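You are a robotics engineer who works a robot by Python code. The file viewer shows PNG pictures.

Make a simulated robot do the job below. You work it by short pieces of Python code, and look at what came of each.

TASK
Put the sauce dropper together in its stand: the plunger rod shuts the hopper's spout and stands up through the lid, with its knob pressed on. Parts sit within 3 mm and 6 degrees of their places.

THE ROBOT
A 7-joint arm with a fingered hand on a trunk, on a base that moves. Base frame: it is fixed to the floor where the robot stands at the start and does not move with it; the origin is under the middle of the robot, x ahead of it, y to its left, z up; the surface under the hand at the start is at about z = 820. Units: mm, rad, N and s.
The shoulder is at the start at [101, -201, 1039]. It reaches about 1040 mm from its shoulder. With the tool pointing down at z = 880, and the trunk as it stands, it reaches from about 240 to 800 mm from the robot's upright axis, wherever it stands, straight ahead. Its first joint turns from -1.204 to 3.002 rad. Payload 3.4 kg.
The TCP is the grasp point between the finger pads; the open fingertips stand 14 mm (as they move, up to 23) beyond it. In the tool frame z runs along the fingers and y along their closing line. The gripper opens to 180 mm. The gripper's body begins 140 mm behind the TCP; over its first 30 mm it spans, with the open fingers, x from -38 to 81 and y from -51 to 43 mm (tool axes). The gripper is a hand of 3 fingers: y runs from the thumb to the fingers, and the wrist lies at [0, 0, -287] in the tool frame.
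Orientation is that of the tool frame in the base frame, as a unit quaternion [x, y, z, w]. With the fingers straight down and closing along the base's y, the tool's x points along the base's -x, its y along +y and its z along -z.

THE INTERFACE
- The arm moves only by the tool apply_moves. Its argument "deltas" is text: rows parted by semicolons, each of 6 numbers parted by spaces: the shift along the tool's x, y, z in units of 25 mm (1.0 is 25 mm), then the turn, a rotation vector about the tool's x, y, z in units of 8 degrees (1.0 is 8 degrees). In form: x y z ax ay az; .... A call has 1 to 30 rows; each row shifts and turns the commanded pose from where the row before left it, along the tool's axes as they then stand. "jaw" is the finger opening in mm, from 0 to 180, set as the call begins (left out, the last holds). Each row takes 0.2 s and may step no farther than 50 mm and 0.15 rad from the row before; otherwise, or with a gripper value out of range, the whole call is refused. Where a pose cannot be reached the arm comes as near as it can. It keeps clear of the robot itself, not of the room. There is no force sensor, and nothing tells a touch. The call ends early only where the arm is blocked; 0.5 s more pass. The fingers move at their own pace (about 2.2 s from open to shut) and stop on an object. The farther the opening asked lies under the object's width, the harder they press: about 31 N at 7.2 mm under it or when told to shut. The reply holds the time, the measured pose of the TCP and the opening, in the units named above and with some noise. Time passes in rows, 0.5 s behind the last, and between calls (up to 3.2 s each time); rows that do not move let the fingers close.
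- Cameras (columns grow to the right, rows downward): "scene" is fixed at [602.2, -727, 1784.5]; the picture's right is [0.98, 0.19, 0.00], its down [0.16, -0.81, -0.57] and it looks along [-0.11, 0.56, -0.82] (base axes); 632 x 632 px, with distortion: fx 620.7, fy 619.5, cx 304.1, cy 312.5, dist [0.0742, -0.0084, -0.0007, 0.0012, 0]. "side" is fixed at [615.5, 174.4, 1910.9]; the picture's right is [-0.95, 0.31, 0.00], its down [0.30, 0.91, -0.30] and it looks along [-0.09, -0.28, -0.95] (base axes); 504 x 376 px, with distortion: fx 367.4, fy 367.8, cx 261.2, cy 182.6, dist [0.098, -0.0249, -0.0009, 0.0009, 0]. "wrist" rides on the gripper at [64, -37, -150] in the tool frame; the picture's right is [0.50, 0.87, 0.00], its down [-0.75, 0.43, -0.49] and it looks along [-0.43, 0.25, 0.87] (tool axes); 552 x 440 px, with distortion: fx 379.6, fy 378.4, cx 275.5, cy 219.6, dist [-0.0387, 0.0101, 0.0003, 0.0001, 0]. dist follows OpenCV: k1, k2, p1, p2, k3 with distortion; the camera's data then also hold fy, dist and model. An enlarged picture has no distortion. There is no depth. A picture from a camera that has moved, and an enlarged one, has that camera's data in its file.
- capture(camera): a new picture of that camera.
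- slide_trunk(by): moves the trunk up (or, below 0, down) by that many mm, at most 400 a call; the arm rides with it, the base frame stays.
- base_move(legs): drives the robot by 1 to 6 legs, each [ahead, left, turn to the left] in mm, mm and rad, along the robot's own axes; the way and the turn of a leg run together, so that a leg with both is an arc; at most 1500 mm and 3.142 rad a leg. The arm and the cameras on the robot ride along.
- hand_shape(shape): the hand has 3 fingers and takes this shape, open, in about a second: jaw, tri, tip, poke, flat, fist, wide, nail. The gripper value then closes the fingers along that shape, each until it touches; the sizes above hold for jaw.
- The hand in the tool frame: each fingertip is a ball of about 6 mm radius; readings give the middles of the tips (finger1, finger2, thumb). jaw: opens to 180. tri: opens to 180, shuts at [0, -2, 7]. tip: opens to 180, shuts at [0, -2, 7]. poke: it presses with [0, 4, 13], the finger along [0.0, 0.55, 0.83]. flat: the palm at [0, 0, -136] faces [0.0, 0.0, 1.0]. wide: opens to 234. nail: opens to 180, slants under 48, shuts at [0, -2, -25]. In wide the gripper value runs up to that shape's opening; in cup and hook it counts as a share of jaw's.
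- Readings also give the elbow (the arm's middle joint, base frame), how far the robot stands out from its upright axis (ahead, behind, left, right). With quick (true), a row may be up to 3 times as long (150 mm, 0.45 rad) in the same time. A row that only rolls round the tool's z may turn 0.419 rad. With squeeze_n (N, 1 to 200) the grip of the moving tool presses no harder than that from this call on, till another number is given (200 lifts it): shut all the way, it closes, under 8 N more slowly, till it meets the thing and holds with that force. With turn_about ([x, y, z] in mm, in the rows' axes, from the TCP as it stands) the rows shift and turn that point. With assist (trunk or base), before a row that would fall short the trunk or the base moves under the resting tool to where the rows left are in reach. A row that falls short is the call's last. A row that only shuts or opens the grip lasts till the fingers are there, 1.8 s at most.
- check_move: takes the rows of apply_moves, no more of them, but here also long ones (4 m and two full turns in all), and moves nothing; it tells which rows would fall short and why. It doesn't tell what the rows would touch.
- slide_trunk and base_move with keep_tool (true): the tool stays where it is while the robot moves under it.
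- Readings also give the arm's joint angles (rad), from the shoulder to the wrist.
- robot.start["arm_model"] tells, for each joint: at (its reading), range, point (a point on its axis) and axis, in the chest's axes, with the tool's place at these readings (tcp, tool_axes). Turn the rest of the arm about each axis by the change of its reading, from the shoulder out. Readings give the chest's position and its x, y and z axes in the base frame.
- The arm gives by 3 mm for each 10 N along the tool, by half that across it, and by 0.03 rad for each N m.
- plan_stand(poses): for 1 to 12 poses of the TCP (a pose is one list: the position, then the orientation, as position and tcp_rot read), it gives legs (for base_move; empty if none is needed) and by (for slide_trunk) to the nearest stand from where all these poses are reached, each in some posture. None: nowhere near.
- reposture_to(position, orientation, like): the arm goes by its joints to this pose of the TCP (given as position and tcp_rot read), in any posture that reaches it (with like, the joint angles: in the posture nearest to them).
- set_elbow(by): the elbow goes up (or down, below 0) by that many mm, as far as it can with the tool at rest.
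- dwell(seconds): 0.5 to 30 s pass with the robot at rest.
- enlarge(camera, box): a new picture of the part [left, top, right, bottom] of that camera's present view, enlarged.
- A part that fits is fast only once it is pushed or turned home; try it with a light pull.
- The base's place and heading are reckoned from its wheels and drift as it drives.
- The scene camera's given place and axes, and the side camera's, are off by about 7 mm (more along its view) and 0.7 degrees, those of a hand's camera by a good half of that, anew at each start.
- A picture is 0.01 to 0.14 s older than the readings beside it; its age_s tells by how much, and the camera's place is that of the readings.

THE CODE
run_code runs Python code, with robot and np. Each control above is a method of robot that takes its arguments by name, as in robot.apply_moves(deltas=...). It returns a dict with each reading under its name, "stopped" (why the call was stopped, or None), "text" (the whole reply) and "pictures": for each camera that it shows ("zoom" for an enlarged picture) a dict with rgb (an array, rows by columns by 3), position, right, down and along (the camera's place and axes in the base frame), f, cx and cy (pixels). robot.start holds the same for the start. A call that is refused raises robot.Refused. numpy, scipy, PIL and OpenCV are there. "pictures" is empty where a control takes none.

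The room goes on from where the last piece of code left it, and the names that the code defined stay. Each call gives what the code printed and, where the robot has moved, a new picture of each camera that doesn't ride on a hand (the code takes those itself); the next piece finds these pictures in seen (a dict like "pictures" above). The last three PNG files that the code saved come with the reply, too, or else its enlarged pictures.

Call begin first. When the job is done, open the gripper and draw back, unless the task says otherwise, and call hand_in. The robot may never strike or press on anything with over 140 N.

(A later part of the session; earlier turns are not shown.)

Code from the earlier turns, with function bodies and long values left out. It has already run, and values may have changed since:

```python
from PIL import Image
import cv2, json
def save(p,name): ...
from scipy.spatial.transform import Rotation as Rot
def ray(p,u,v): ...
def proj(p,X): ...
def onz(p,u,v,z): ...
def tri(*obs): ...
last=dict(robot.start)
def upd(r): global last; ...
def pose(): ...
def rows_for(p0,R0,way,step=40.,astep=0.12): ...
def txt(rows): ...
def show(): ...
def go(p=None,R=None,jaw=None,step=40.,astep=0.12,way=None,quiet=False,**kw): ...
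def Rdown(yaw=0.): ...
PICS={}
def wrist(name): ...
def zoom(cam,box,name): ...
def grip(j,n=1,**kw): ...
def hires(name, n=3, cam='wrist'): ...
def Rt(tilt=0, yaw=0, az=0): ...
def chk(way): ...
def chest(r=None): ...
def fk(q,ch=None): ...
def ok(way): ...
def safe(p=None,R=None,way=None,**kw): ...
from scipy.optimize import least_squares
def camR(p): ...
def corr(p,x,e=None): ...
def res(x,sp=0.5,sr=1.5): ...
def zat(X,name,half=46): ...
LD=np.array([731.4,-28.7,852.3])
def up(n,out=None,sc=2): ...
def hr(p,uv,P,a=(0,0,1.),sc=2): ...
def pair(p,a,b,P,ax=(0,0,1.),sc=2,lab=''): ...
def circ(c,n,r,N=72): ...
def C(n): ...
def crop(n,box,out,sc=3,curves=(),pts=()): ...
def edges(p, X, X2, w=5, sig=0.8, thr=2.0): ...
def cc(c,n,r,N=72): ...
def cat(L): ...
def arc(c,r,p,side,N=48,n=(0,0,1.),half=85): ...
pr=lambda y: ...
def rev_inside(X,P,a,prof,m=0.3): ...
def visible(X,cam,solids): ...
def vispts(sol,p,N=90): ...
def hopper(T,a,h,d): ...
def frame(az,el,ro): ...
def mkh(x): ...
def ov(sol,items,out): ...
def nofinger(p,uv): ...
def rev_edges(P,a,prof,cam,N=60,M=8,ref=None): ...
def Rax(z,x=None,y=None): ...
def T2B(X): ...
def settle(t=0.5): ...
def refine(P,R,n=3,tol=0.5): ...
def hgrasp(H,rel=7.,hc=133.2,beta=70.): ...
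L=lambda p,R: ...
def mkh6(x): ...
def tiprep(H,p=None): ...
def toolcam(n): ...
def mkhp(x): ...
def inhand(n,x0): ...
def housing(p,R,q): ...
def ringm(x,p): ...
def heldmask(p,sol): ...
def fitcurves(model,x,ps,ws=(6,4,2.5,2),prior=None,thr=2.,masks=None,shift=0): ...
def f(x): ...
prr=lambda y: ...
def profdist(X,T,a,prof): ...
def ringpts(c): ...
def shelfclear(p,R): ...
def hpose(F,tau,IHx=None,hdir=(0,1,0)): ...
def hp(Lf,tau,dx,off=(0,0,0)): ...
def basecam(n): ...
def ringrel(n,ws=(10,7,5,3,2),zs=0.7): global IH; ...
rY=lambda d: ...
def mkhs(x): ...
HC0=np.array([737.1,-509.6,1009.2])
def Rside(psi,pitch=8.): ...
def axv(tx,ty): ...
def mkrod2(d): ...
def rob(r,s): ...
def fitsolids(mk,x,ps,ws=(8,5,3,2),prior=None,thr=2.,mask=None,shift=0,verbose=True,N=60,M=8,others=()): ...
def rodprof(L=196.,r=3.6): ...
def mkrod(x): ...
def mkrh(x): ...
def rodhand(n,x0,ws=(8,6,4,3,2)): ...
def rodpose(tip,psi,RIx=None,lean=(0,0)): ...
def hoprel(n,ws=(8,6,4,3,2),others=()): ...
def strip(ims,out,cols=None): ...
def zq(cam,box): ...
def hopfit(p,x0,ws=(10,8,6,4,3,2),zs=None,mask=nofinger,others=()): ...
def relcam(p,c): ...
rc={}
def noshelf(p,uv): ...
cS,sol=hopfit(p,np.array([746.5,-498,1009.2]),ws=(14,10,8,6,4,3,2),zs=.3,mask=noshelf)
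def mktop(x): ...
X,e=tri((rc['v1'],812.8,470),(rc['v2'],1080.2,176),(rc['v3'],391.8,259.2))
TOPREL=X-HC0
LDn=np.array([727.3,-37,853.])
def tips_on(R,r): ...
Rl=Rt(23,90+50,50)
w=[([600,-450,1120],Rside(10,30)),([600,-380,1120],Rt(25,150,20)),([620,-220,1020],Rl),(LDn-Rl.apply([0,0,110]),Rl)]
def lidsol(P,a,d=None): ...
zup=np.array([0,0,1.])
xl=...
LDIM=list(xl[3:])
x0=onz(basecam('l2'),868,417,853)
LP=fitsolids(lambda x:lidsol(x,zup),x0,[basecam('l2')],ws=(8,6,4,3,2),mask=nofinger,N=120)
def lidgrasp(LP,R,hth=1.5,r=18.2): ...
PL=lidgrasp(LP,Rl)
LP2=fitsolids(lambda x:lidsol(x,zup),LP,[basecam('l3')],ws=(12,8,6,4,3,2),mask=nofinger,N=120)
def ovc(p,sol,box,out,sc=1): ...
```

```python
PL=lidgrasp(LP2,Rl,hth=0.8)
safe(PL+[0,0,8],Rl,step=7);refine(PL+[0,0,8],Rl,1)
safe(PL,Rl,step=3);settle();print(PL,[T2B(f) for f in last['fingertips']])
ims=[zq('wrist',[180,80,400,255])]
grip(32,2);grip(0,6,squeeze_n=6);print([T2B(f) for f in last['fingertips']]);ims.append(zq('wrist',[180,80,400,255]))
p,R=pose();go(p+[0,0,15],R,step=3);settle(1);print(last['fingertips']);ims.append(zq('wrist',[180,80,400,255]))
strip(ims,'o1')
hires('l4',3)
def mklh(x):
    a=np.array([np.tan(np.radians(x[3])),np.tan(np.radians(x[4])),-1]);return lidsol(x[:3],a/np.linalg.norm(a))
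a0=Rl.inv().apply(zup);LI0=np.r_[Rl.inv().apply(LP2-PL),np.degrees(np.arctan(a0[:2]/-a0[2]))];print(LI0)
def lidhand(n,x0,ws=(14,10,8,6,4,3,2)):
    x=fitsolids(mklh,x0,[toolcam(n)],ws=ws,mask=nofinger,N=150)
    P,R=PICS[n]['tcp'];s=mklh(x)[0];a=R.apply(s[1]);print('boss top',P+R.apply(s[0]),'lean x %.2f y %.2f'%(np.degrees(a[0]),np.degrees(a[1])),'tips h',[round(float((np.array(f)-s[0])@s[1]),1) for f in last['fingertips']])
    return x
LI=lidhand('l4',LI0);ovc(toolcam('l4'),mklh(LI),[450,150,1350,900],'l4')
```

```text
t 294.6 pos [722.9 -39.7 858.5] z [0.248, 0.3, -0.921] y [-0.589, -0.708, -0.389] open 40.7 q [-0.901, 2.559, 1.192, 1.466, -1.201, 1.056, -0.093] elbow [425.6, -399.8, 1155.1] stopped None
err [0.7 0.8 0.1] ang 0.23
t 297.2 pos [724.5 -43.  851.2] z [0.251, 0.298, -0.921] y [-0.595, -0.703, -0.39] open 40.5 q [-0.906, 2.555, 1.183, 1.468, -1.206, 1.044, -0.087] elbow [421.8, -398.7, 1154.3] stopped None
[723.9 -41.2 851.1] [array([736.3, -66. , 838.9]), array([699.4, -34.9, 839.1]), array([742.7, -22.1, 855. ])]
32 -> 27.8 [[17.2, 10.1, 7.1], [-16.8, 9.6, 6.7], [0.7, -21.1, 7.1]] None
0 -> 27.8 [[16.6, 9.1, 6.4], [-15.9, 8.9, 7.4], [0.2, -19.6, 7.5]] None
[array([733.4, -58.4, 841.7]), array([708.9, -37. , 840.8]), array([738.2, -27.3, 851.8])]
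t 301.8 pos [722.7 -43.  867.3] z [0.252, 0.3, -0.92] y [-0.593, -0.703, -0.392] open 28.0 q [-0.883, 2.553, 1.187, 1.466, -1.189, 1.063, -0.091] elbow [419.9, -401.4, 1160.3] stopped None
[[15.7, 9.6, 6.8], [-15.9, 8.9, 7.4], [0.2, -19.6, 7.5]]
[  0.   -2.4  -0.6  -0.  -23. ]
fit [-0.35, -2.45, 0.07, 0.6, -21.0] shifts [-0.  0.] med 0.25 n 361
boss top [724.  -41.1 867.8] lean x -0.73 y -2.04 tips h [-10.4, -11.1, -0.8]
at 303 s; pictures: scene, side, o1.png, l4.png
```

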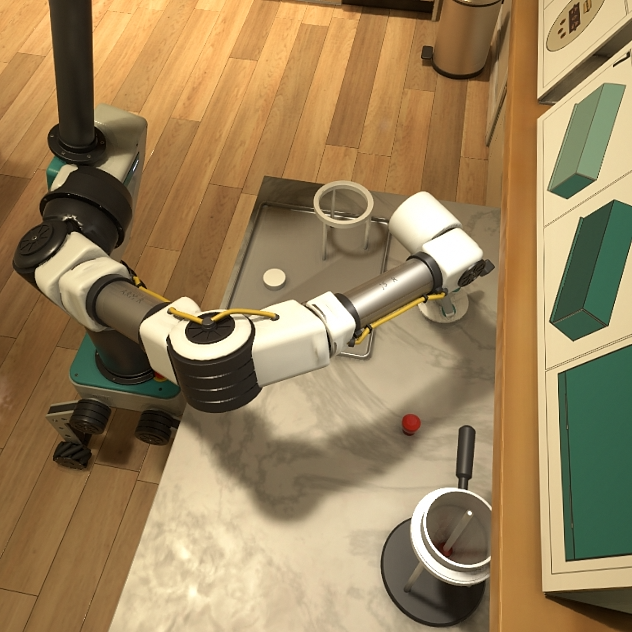

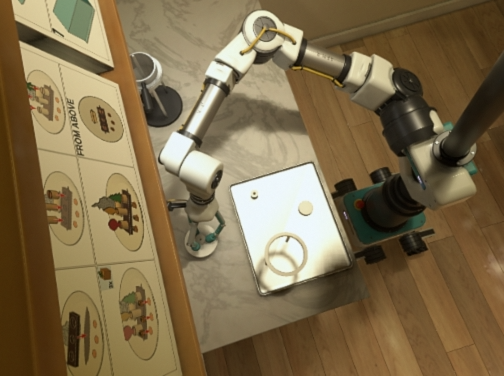

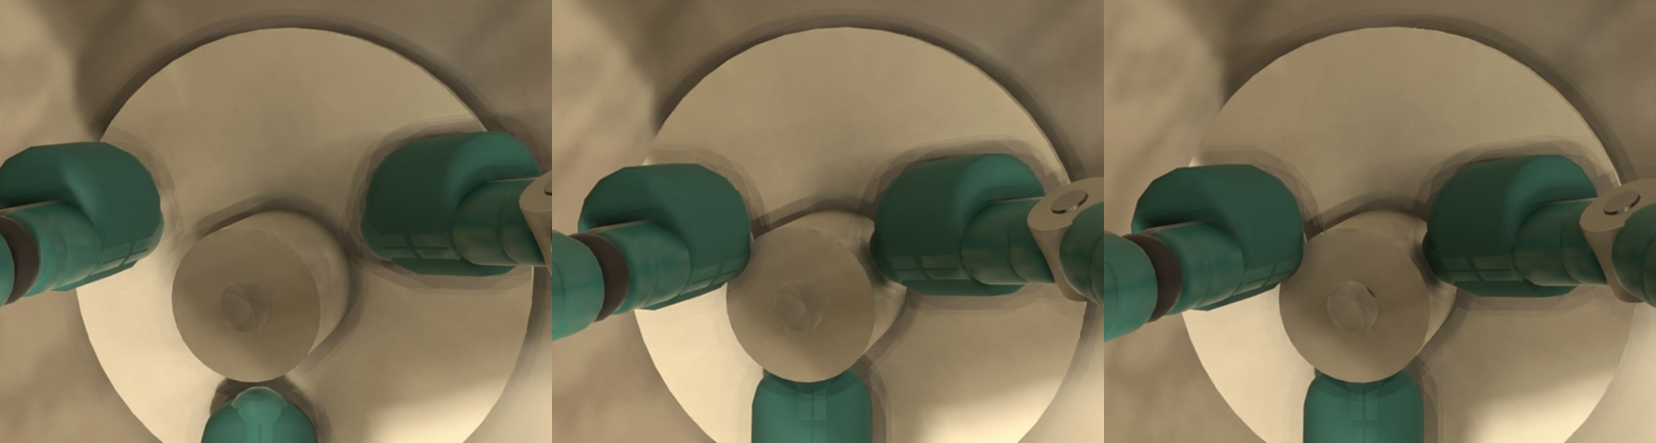

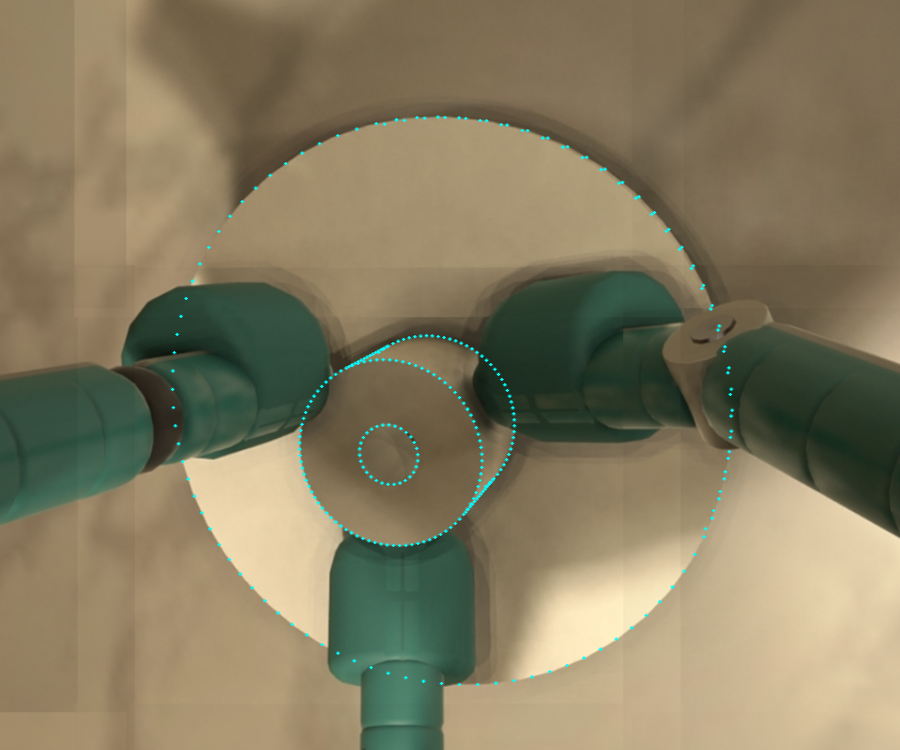

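```python
settle(12);hires('l5',3);LI=lidhand('l5',LI,ws=(8,6,4,3,2));print(last['fingertips'],last['opening'])
ovc(toolcam('l5'),mklh(LI),[550,220,1250,880],'l5')
```

```text
fit [-0.28, -2.21, -0.07, 0.75, -19.99] shifts [-0.  0.] med 0.25 n 357
boss top [723.9 -41.4 867.8] lean x -1.27 y -2.90 tips h [-10.4, -9.6, -1.2]
[[16.0, 8.9, 7.2], [-14.7, 8.6, 6.0], [0.2, -19.6, 7.5]] 27.3
at 315 s; pictures: scene, side, l5.png
```

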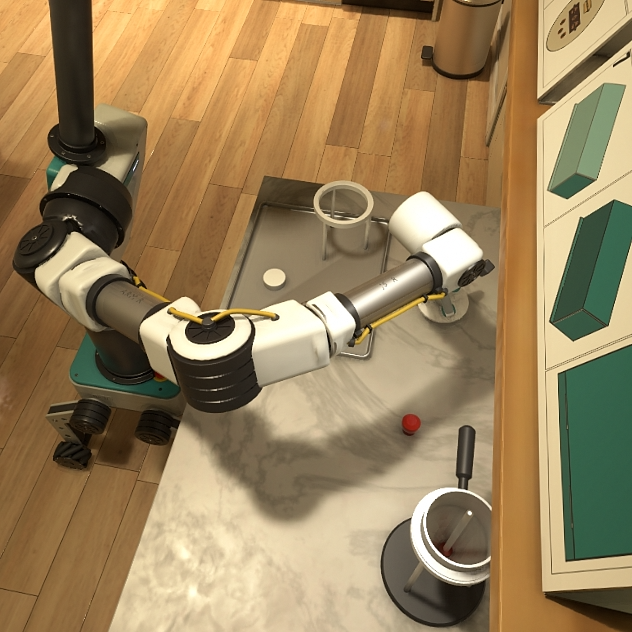

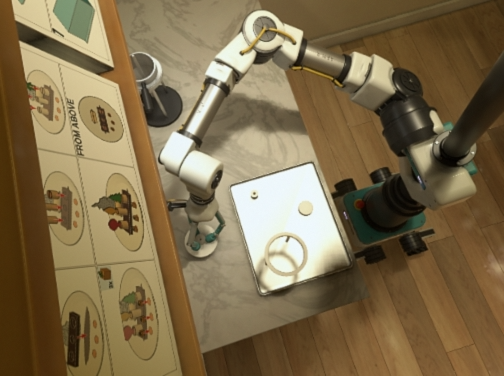

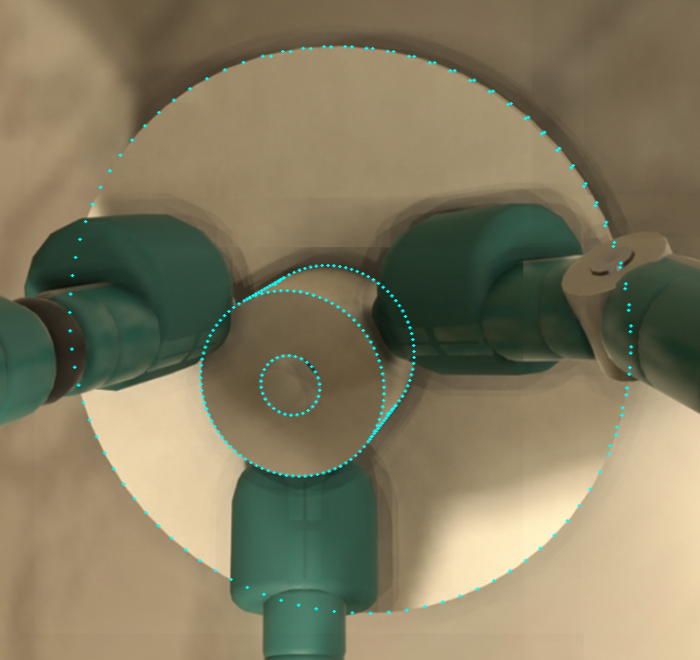

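```python
def lidpose(B,tau,tauy=0.,depth=26.,LIx=None):
    # B: point on the lid's axis 'depth' under the boss top; tau: lean of the lid toward the robot
    s=mklh(LI if LIx is None else LIx)[0];R=Rt(22,90);a=R.apply(s[1]);t=axv(-tau,tauy);ax=np.cross(a,t)
    R=Rot.from_rotvec(ax/max(np.linalg.norm(ax),1e-9)*np.arcsin(np.linalg.norm(ax)))*R
    return np.array(B,float)-R.apply(s[0]-depth*s[1]),R
TOP=HC0+TOPREL
p,R=pose()
A=lidpose(TOP+[0,0,15],4)
way=[(p+[-10,-15,60],R),([620,-280,1120],Rt(26,110,20)),lidpose(TOP+[-70,0,25],5),A]
print([round(shelfclear(*w),1) for w in way])
safe(way=way,step=32,astep=0.1);settle(0.6)
w_,ax_,_=housing(*pose(),last['joint angles']);print(w_,ax_.round(2).tolist(),shelfclear(*pose()))
hires('m1',3);LI=lidhand('m1',LI,ws=(10,8,6,4,3,2))
def solB(sol,n):
    P,R=PICS[n]['tcp'];return [(P+R.apply(s[0]),R.apply(s[1]),s[2]) for s in sol]
def lidrel(n,ws=(14,10,8,6,4,3,2),zs=0.7):
    p=basecam(n);ls=solB(mklh(LI),n)
    big=[(ls[0][0],ls[0][1],[(-33,48.5),(-22,48.5),(-22,15),(0,15)])]
    c,sol=hopfit(p,HC0,ws=ws,zs=zs,others=big)
    B=ls[0][0]-26*ls[0][1];print('hole bottom - rod top',B-(c+TOPREL),' hole bottom - hopper axis',B-c)
    p2=dict(p);im=p['rgb'][20:1000,350:1450].copy();X=vispts(sol,p,N=150);X=X[visible(X,p['position'],big)]
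    for u in proj(p,np.r_[X,vispts(ls,p)])-[350,20]:
        if np.all(np.abs(u)<5000): cv2.circle(im,(int(u[0]*16),int(u[1]*16)),16,(0,255,255),-1,cv2.LINE_AA,4)
    Image.fromarray(im).save(n+'.png');return c
hc=lidrel('m1')
```

```text
[np.float64(134.3), np.float64(123.2), np.float64(80.7), np.float64(20.7)]
t 320.0 pos [ 733.2 -507.1 1128.3] z [0.411, -0.013, -0.912] y [-0.912, -0.012, -0.411] open 27.6 q [-0.469, 2.262, 1.093, 0.822, -1.292, 1.621, -0.131] elbow [296.3, -489.3, 1224.7] stopped None
[ 616.9 -504.2 1389.1] [0.11, 0.99, 0.03] 19.201549319294898
fit [0.32, -2.22, -0.27, 0.9, -17.61] shifts [ 0. -0.] med 0.23 n 359
boss top [ 736.6 -507.6 1128.6] lean x -6.61 y -0.09 tips h [-10.3, -9.5, -2.2]
fit [736.39, -509.31, 1009.06] shifts [ 0. -0.] med 0.5 n 224
hole bottom - rod top [ 4.3  0.3 16.8]  hole bottom - hopper axis [ 3.2  1.8 93.7]
at 321 s; pictures: scene, side, m1.png
```

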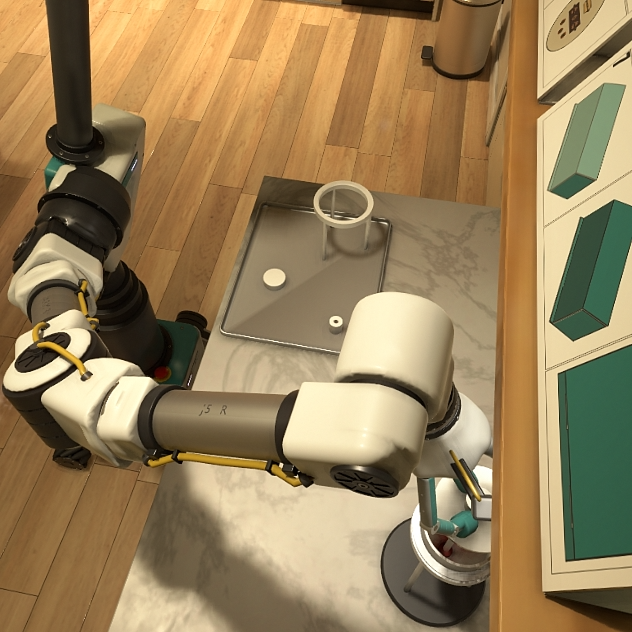

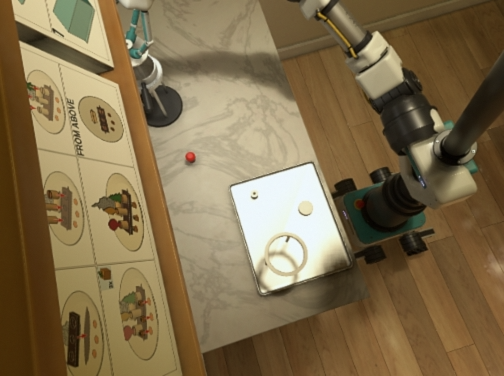

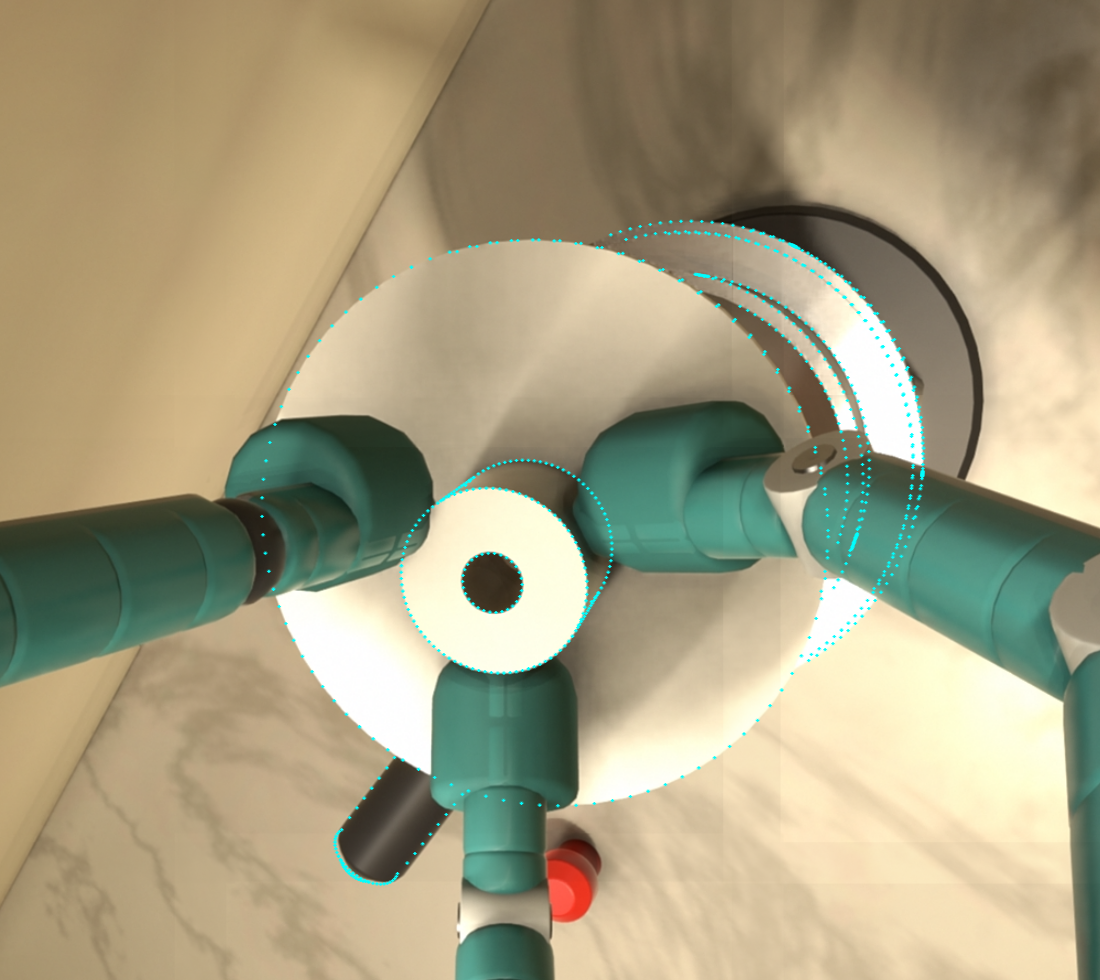

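```python
def lean_for(B,depth,clr=7.,lo=0.):
    for tau in np.arange(lo,12,.1):
        if shelfclear(*lidpose(B,tau,depth=depth))>=clr: return tau
def lidgo(B,depth,clr=7.,step=3):
    tau=lean_for(B,depth,clr);print('lean %.1f'%tau);go(*lidpose(B,tau,depth=depth),step=step,astep=0.02,quiet=True)
lidgo(hc+TOPREL+[0,0,7.5],29,8);settle()
hires('m2',3);LI=lidhand('m2',LI,ws=(8,6,4,3,2));hc=lidrel('m2');print(shelfclear(*pose()))
ls=solB(mklh(LI),'m2')[0];e=(ls[0]-29*ls[1]-hc-TOPREL)[:2];print('xy error',e)
if np.linalg.norm(e)<2.5:
    p0,R0=pose();T_=hc+TOPREL
    W=[lidpose(T_+[0,0,5],lean_for(T_+[0,0,5],29,8),depth=29),lidpose(T_+[0,0,-4],lean_for(T_+[0,0,-4],26,8),depth=26),lidpose(T_+[0,0,-6],lean_for(T_+[0,0,-6],20,7),depth=20)]
    go(way=W,step=2.5,astep=0.02);settle()
    hires('m3',3);LI=lidhand('m3',LI,ws=(10,8,6,4,3,2));hc=lidrel('m3');print(shelfclear(*pose()),last['fingertips'])
```

```text
lean 3.2
fit [0.32, -2.21, -0.25, 0.89, -17.51] shifts [-0. -0.] med 0.25 n 357
boss top [ 733.4 -508.6 1121.8] lean x -3.26 y 0.02 tips h [-10.2, -9.4, -2.2]
fit [736.44, -509.83, 1009.02] shifts [ 0. -0.] med 0.47 n 216
hole bottom - rod top [-0.5 -0.2 10. ]  hole bottom - hopper axis [-1.6  1.2 86.8]
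8.67315010787891
xy error [-0.4 -0.2]
t 324.9 pos [ 732.5 -508.1 1099.1] z [0.326, -0.02, -0.945] y [-0.945, -0.003, -0.326] open 27.9 q [-0.52, 2.286, 1.098, 0.782, -1.299, 1.67, -0.14] elbow [312.5, -482.9, 1218.2] stopped None
fit [0.23, -2.3, -0.26, 0.99, -17.39] shifts [ 0. -0.] med 0.24 n 348
boss top [ 734.8 -508.3 1100. ] lean x -1.66 y 0.18 tips h [-10.2, -9.5, -2.2]
fit [736.79, -509.74, 1009.02] shifts [ 0. -0.] med 0.48 n 208
hole bottom - rod top [ -0.2  -0.1 -11.8]  hole bottom - hopper axis [-1.2  1.3 65. ]
6.9147488853318535 [[16.0, 8.9, 7.2], [-14.7, 8.6, 6.0], [0.2, -19.6, 7.5]]
at 325 s; pictures: scene, side, m2.png, m3.png
```

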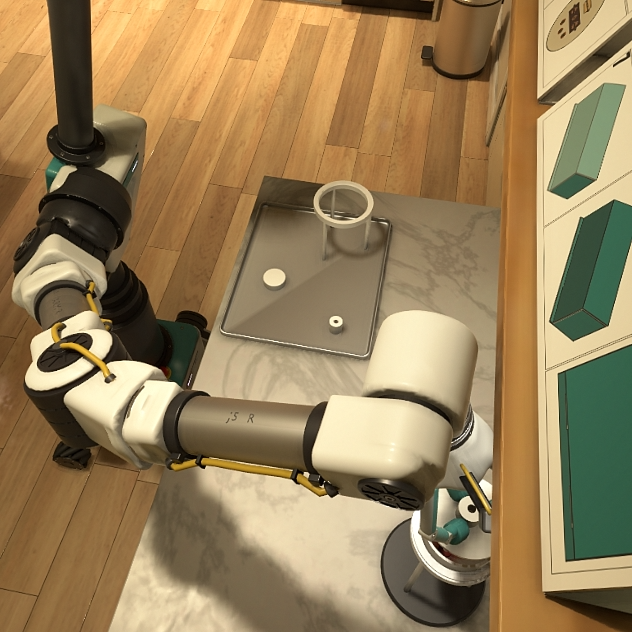

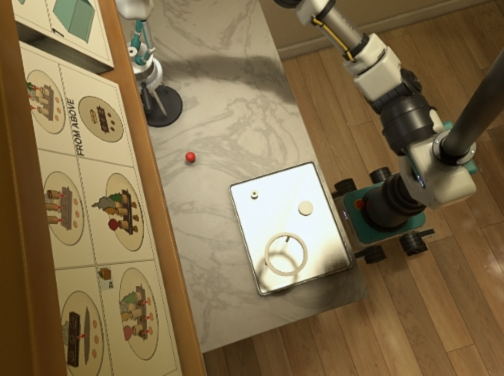

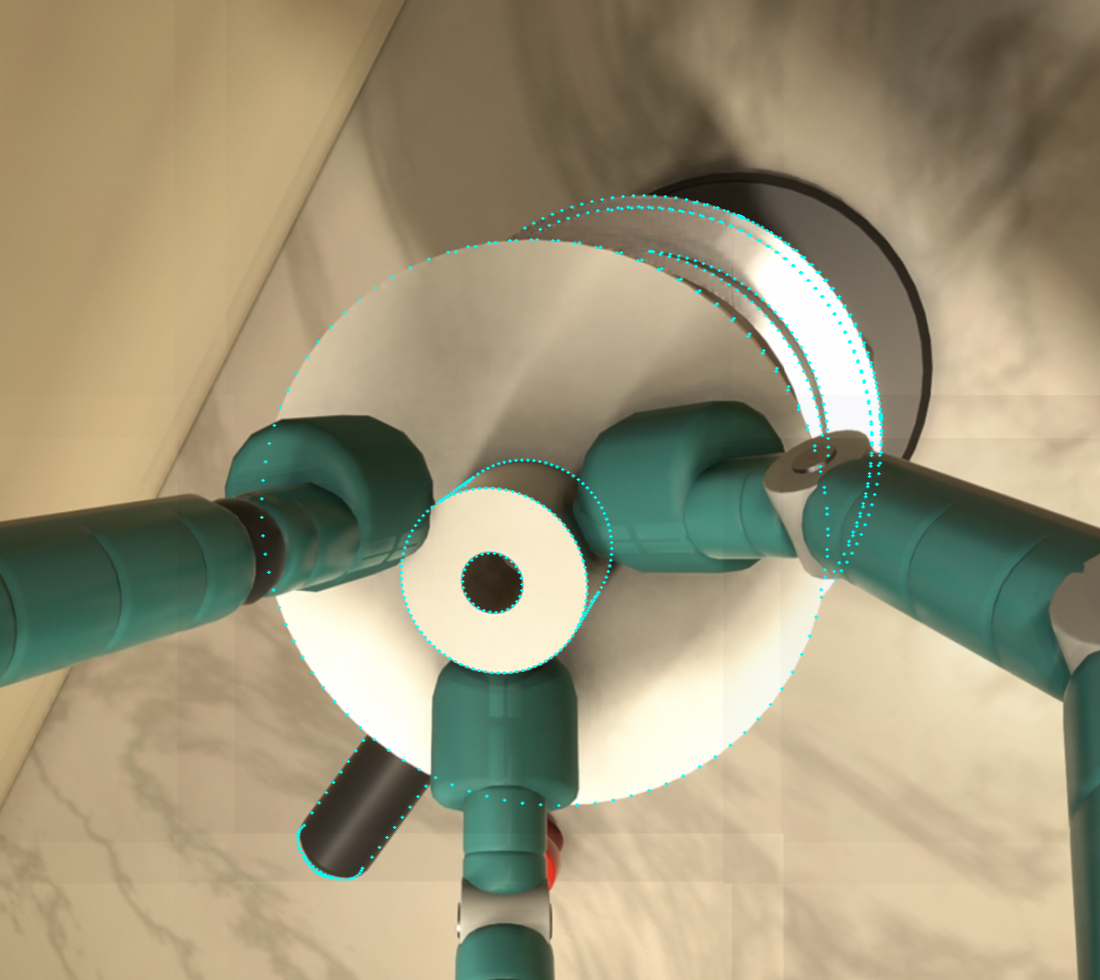

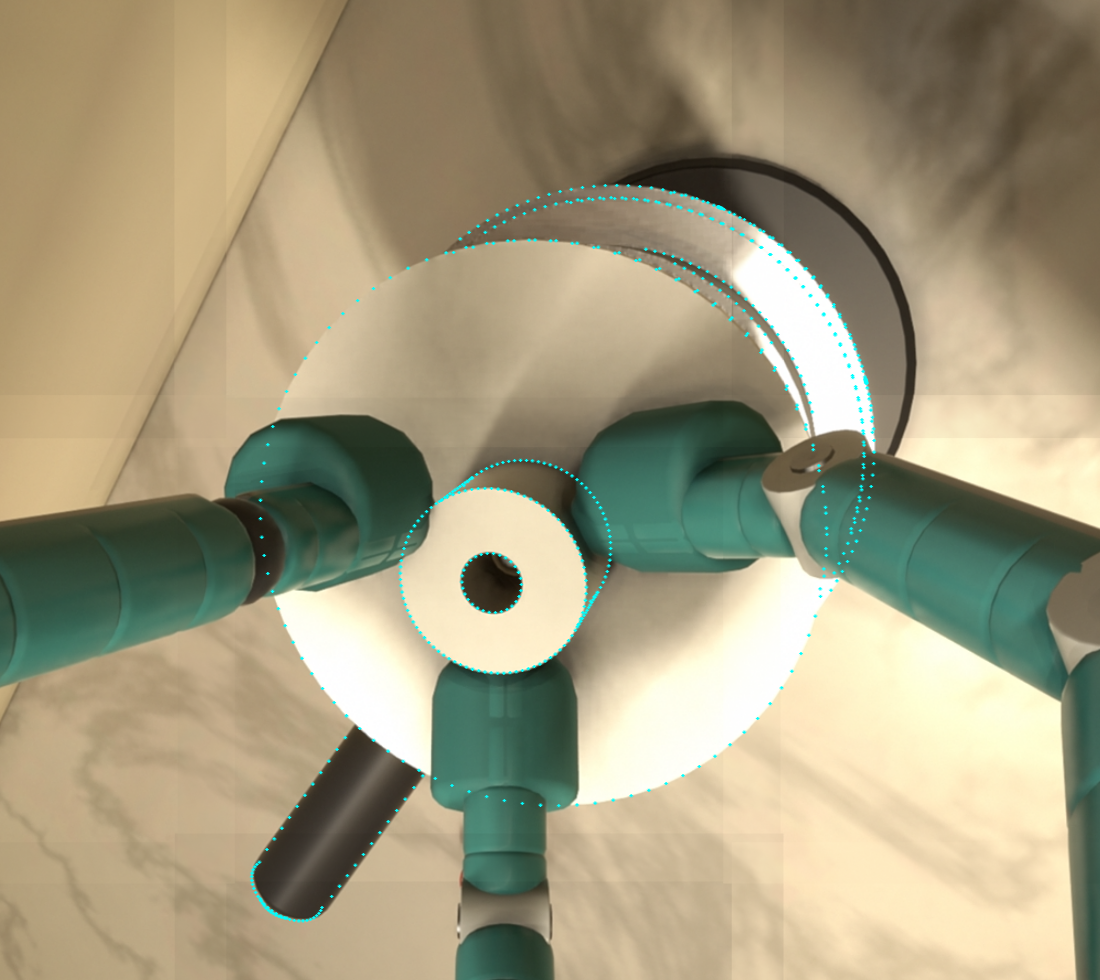

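```python
def lw(B,clr=6.5): return lidpose(B,lean_for(B,26,clr),depth=26)
go(way=[lw(hc+[-0.7,0.8,52]),lw(hc+[0,0,39])],step=3,astep=0.01);settle()
hires('m4',3);LI=lidhand('m4',LI,ws=(8,6,4,3,2));hc=lidrel('m4');print(shelfclear(*pose()))
ls=solB(mklh(LI),'m4')[0];e=(ls[0]-30*ls[1]-hc)[:2];print('xy error',e)
if np.linalg.norm(e)<1.8:
    go(way=[lw(hc+[0,0,37]),lw(hc+[0,0,28.3])],step=1.5,astep=0.01);settle()
    hires('m5',3);LI=lidhand('m5',LI,ws=(10,8,6,4,3,2));hc=lidrel('m5');print(shelfclear(*pose()),last['fingertips'])
```

```text
t 328.0 pos [ 734.2 -509.2 1072.4] z [0.306, -0.009, -0.952] y [-0.952, -0.009, -0.306] open 27.3 q [-0.548, 2.267, 1.08, 0.81, -1.285, 1.646, -0.138] elbow [315.5, -489.4, 1207.8] stopped None
fit [0.06, -2.95, -0.05, 1.28, -18.2] shifts [ 0. -0.] med 0.23 n 345
boss top [ 737.1 -509.3 1073.5] lean x 0.31 y -0.51 tips h [-10.3, -9.5, -2.0]
fit [736.22, -509.59, 1009.16] shifts [ 0. -0.] med 0.64 n 217
hole bottom - rod top [  1.8  -0.9 -38.5]  hole bottom - hopper axis [ 0.7  0.5 38.3]
7.28328357836768
xy error [0.7 0.5]
t 330.3 pos [ 732.3 -509.3 1062.4] z [0.317, -0.017, -0.948] y [-0.948, -0.011, -0.317] open 27.3 q [-0.543, 2.239, 1.073, 0.866, -1.295, 1.62, -0.113] elbow [308.4, -497.6, 1204.0] stopped None
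fit [0.15, -2.81, -0.02, 1.12, -17.97] shifts [-0. -0.] med 0.25 n 343
boss top [ 735.  -509.5 1063.3] lean x -0.50 y 0.05 tips h [-10.2, -10.5, -2.0]
fit [735.85, -509.76, 1009.05] shifts [ 0. -0.] med 0.45 n 249
hole bottom - rod top [  0.4  -1.2 -48.6]  hole bottom - hopper axis [-0.7  0.2 28.3]
15.804208354867434 [[16.0, 8.9, 7.2], [-15.0, 9.2, 6.8], [0.2, -19.6, 7.5]]
at 331 s; pictures: scene, side, m4.png, m5.png
```

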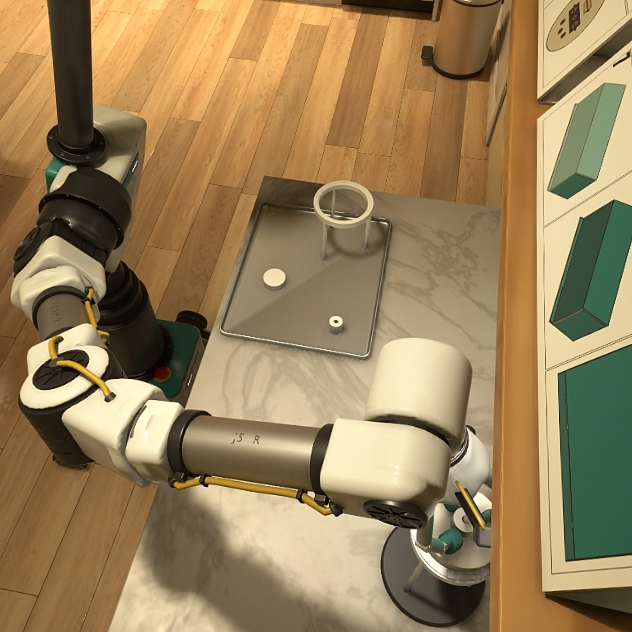

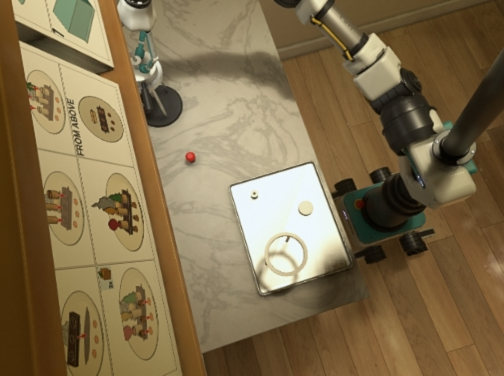

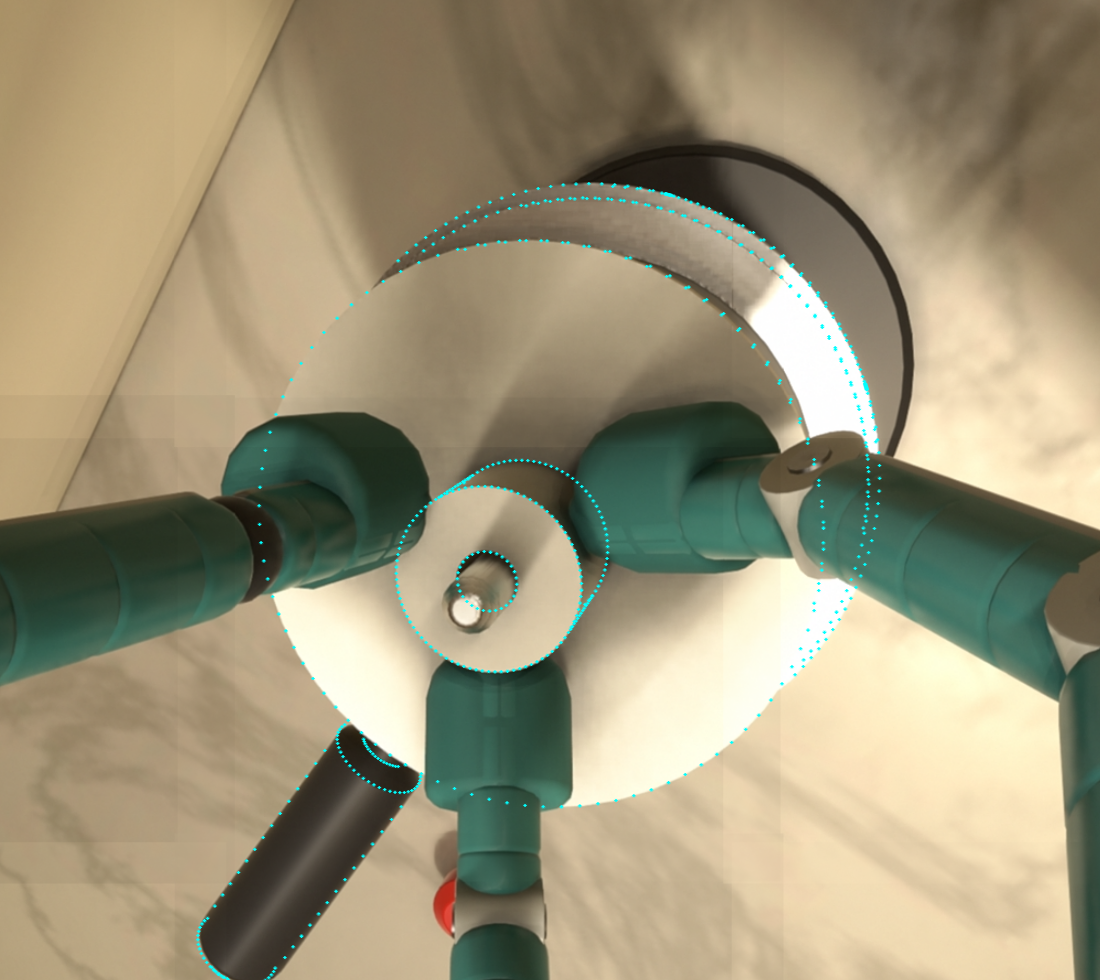

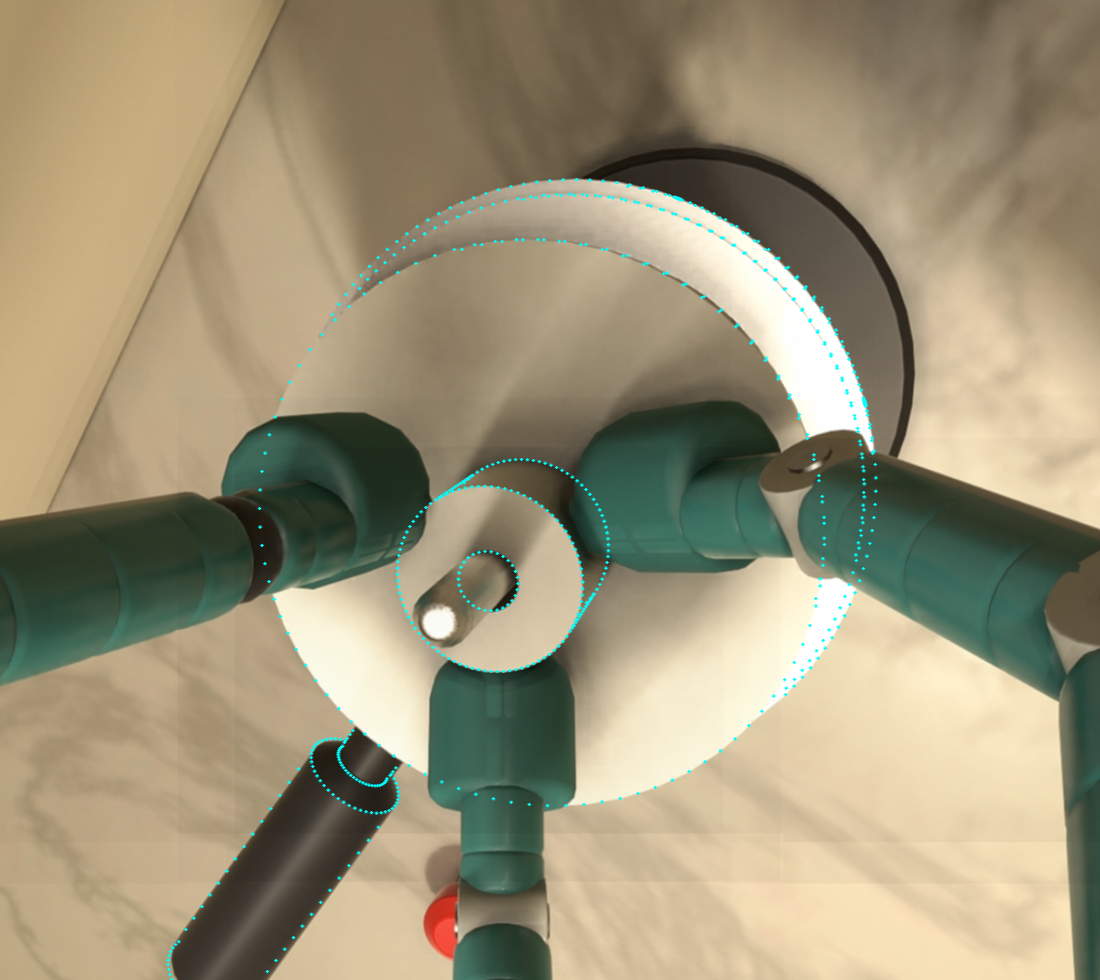

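```python
p,R=pose();go(p+[0.4,0,-2],R,step=0.7,quiet=True);settle();print(pose()[0],last['fingertips'])
hires('m6',3);LI=lidhand('m6',LI,ws=(6,4,3,2));hc=lidrel('m6')
go(p,R,step=1,quiet=True)
grip(38,3)
p,R=pose()
way=[(p+[0,0,10],rY(2)*R),(p+[2,0,30],rY(7)*R),(p+[0,0,55],rY(11)*R),(p+[-70,0,70],rY(14)*R)]
print([round(shelfclear(*w),1) for w in way])
go(way=way[:1],step=4,astep=0.02,quiet=True);safe(way=way[1:],jaw=60,step=8,astep=0.04)
safe(way=[([620,-490,1120],Rt(45,150)),([640,-490,1050],Rside(0,0))],jaw=150);settle(1);hires('v4',3)
Image.fromarray(PICS['v4']['rgb'][0:1000,200:1400]).save('v4.png')
```

```text
[ 733.5 -510.3 1060.9] [[16.0, 8.9, 7.2], [-16.1, 7.9, 5.9], [0.2, -19.6, 7.5]]
fit [0.15, -3.07, -0.45, 1.34, -18.37] shifts [-0.  0.] med 0.26 n 342
boss top [ 736.3 -510.4 1062.3] lean x -0.10 y -0.16 tips h [-10.7, -9.8, -2.3]
fit [736.76, -510.84, 1009.04] shifts [ 0. -0.] med 0.48 n 244
hole bottom - rod top [  0.6  -0.9 -49.6]  hole bottom - hopper axis [-0.4  0.5 27.3]
38 -> 39.0 [[21.3, 12.9, 7.0], [-21.2, 12.1, 6.5], [0.1, -25.3, 6.7]] None
[np.float64(21.3), np.float64(36.2), np.float64(44.7), np.float64(102.8)]
t 339.1 pos [ 665.3 -507.9 1129.6] z [0.534, -0.022, -0.845] y [-0.845, -0.009, -0.534] open 60.2 q [-0.297, 1.981, 1.131, 1.272, -1.422, 1.581, 0.058] elbow [212.0, -552.9, 1181.9] stopped None
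t 343.1 pos [ 639.  -490.5 1050.5] z [1.0, 0.007, 0.0] y [0.007, -1.0, -0.004] open 149.8 q [-0.332, 1.11, 1.026, 2.121, -2.037, 0.511, -1.3] elbow [33.1, -565.3, 907.6] stopped None
at 344 s; pictures: scene, side, m6.png, v4.png
```

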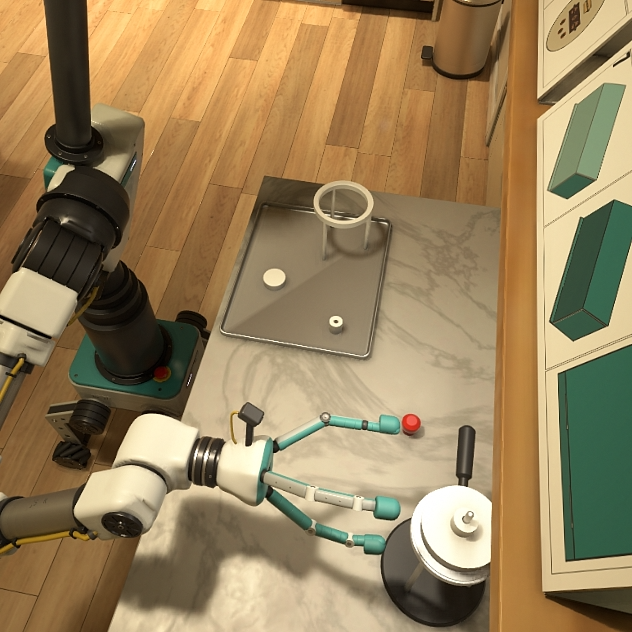

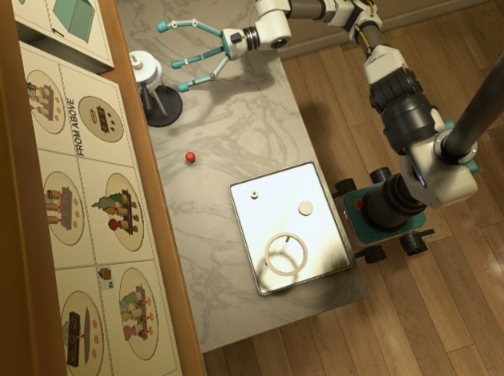

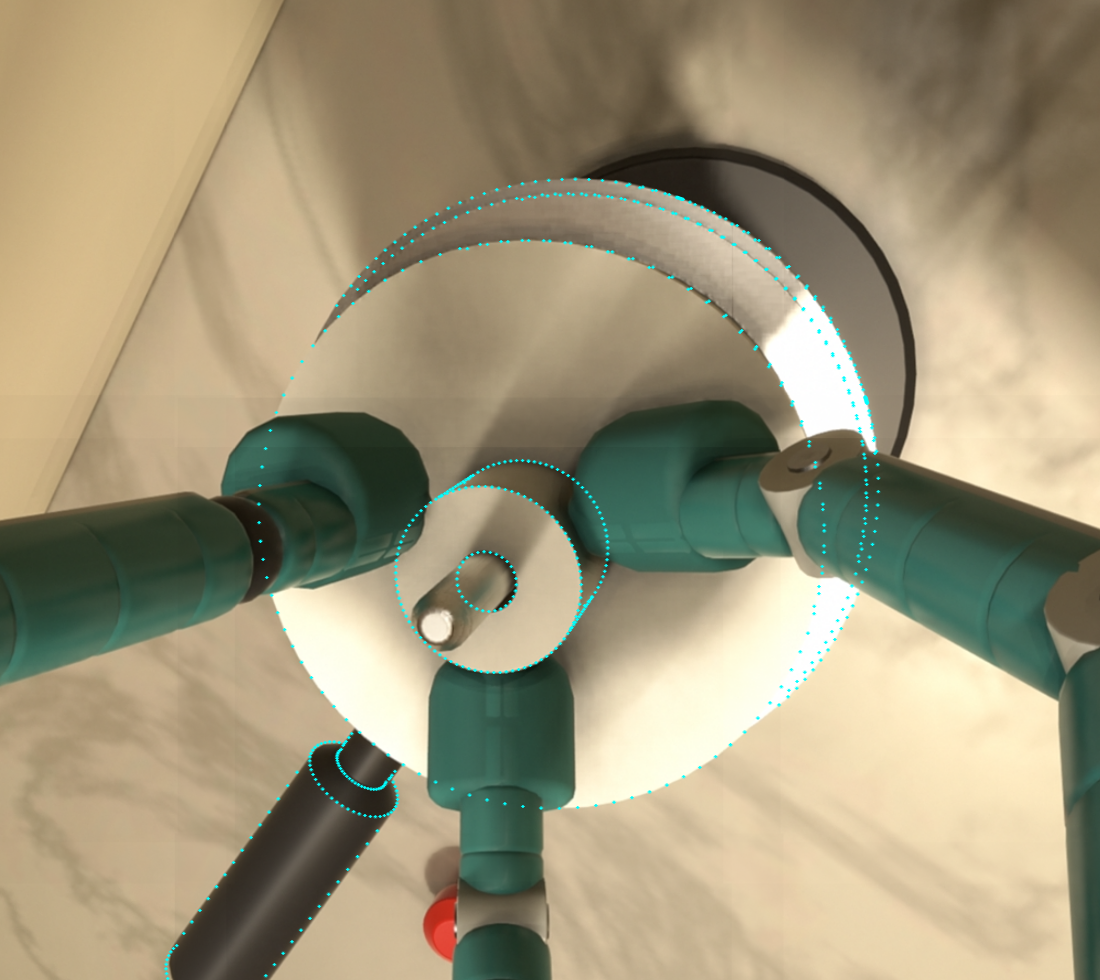

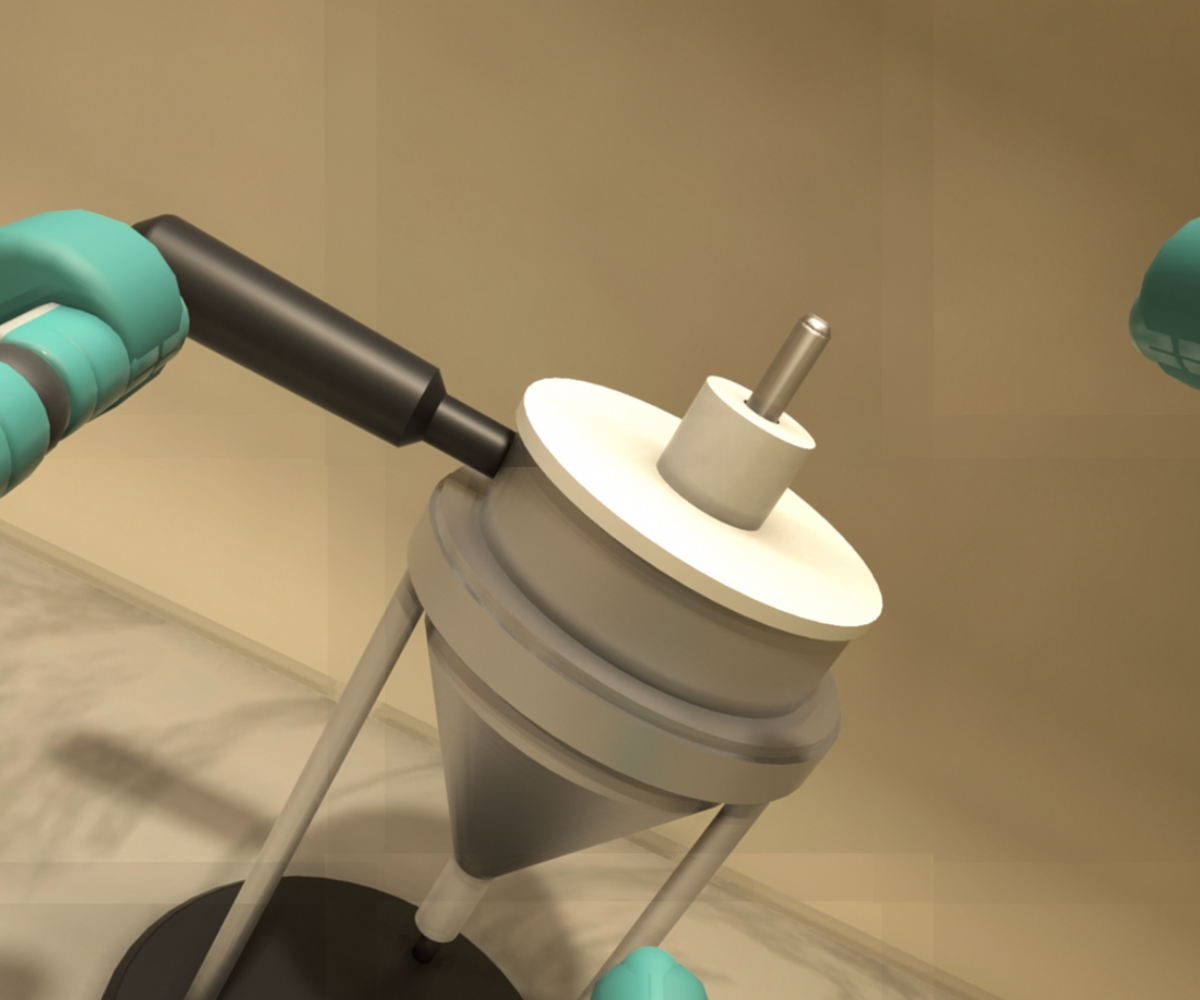

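```python
safe([640,-490,985],Rside(0,0));settle(1);hires('v5',3)
Image.fromarray(PICS['v5']['rgb'][0:700,450:1400]).save('v5.png')
zoom('scene',[405,470,510,575],'v6')
def mkall(x):
    # hopper flange centre(3), lid offset(3), lid tilt(2), rod top offset from boss top(3)
    s=mkhs(np.r_[x[:3],0,0,88.5,x[0]+.3,x[1]-.4,x[2]]);a=axv(x[6],x[7]);L=x[:3]+x[3:6]
    return [s[0],s[1],s[3]]+lidsol(L,a)+[(L+x[8:11],zup,[(-22,3.75),(-2,3.75),(0,2.)])]
x0=np.r_[HC0,0,0,54.1,0,0,0,0,22.7]
ps=[basecam('v4'),basecam('v5')];rcs=[]
for p in ps:
    d=fitsolids(lambda d:mkall(np.r_[d,x0[3:]]),HC0,[p],ws=(14,10,8,6,4,3),mask=nofinger,N=120);rcs.append(relcam(p,d))
p=C('v6');d=fitsolids(lambda d:mkall(np.r_[d,cS[2],x0[3:]]),cS[:2],[p],ws=(8,6,4,3),mask=noshelf,N=120);rcs.append(relcam(p,np.r_[d,cS[2]]))
XA=fitsolids(lambda y:mkall(np.r_[HC0,y]),x0[3:],rcs,ws=(6,4,3,2),mask=noshelf if 0 else nofinger,N=120,shift=.3,M=14)
ovc(rcs[2],mkall(np.r_[HC0,XA]),[0,0,632,632],'v6');ovc(rcs[1],mkall(np.r_[HC0,XA]),[450,0,1400,700],'v5o')
```

```text
t 345.0 pos [ 637.7 -491.9  985.2] z [1.0, -0.003, 0.003] y [-0.003, -1.0, 0.003] open 149.8 q [-0.344, 1.018, 0.899, 2.124, -2.131, 0.394, -1.332] elbow [13.7, -550.2, 879.6] stopped None
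fit [736.49, -510.66, 1008.27] shifts [0. 0.] med 0.61 n 996
fit [735.3, -511.61, 1008.41] shifts [0. 0.] med 0.49 n 971
fit [746.36, -497.96] shifts [0. 0.] med 0.49 n 748
fit [-0.51, 0.5, 54.1, 0.0, 0.0, 0.15, -0.08, 22.8] shifts [ 0.9 -0.1  0.1  0.2  2.2  2.9] med 0.28 n 2977
at 346 s; pictures: scene, side, v5.png, v6.png, v5o.png
```

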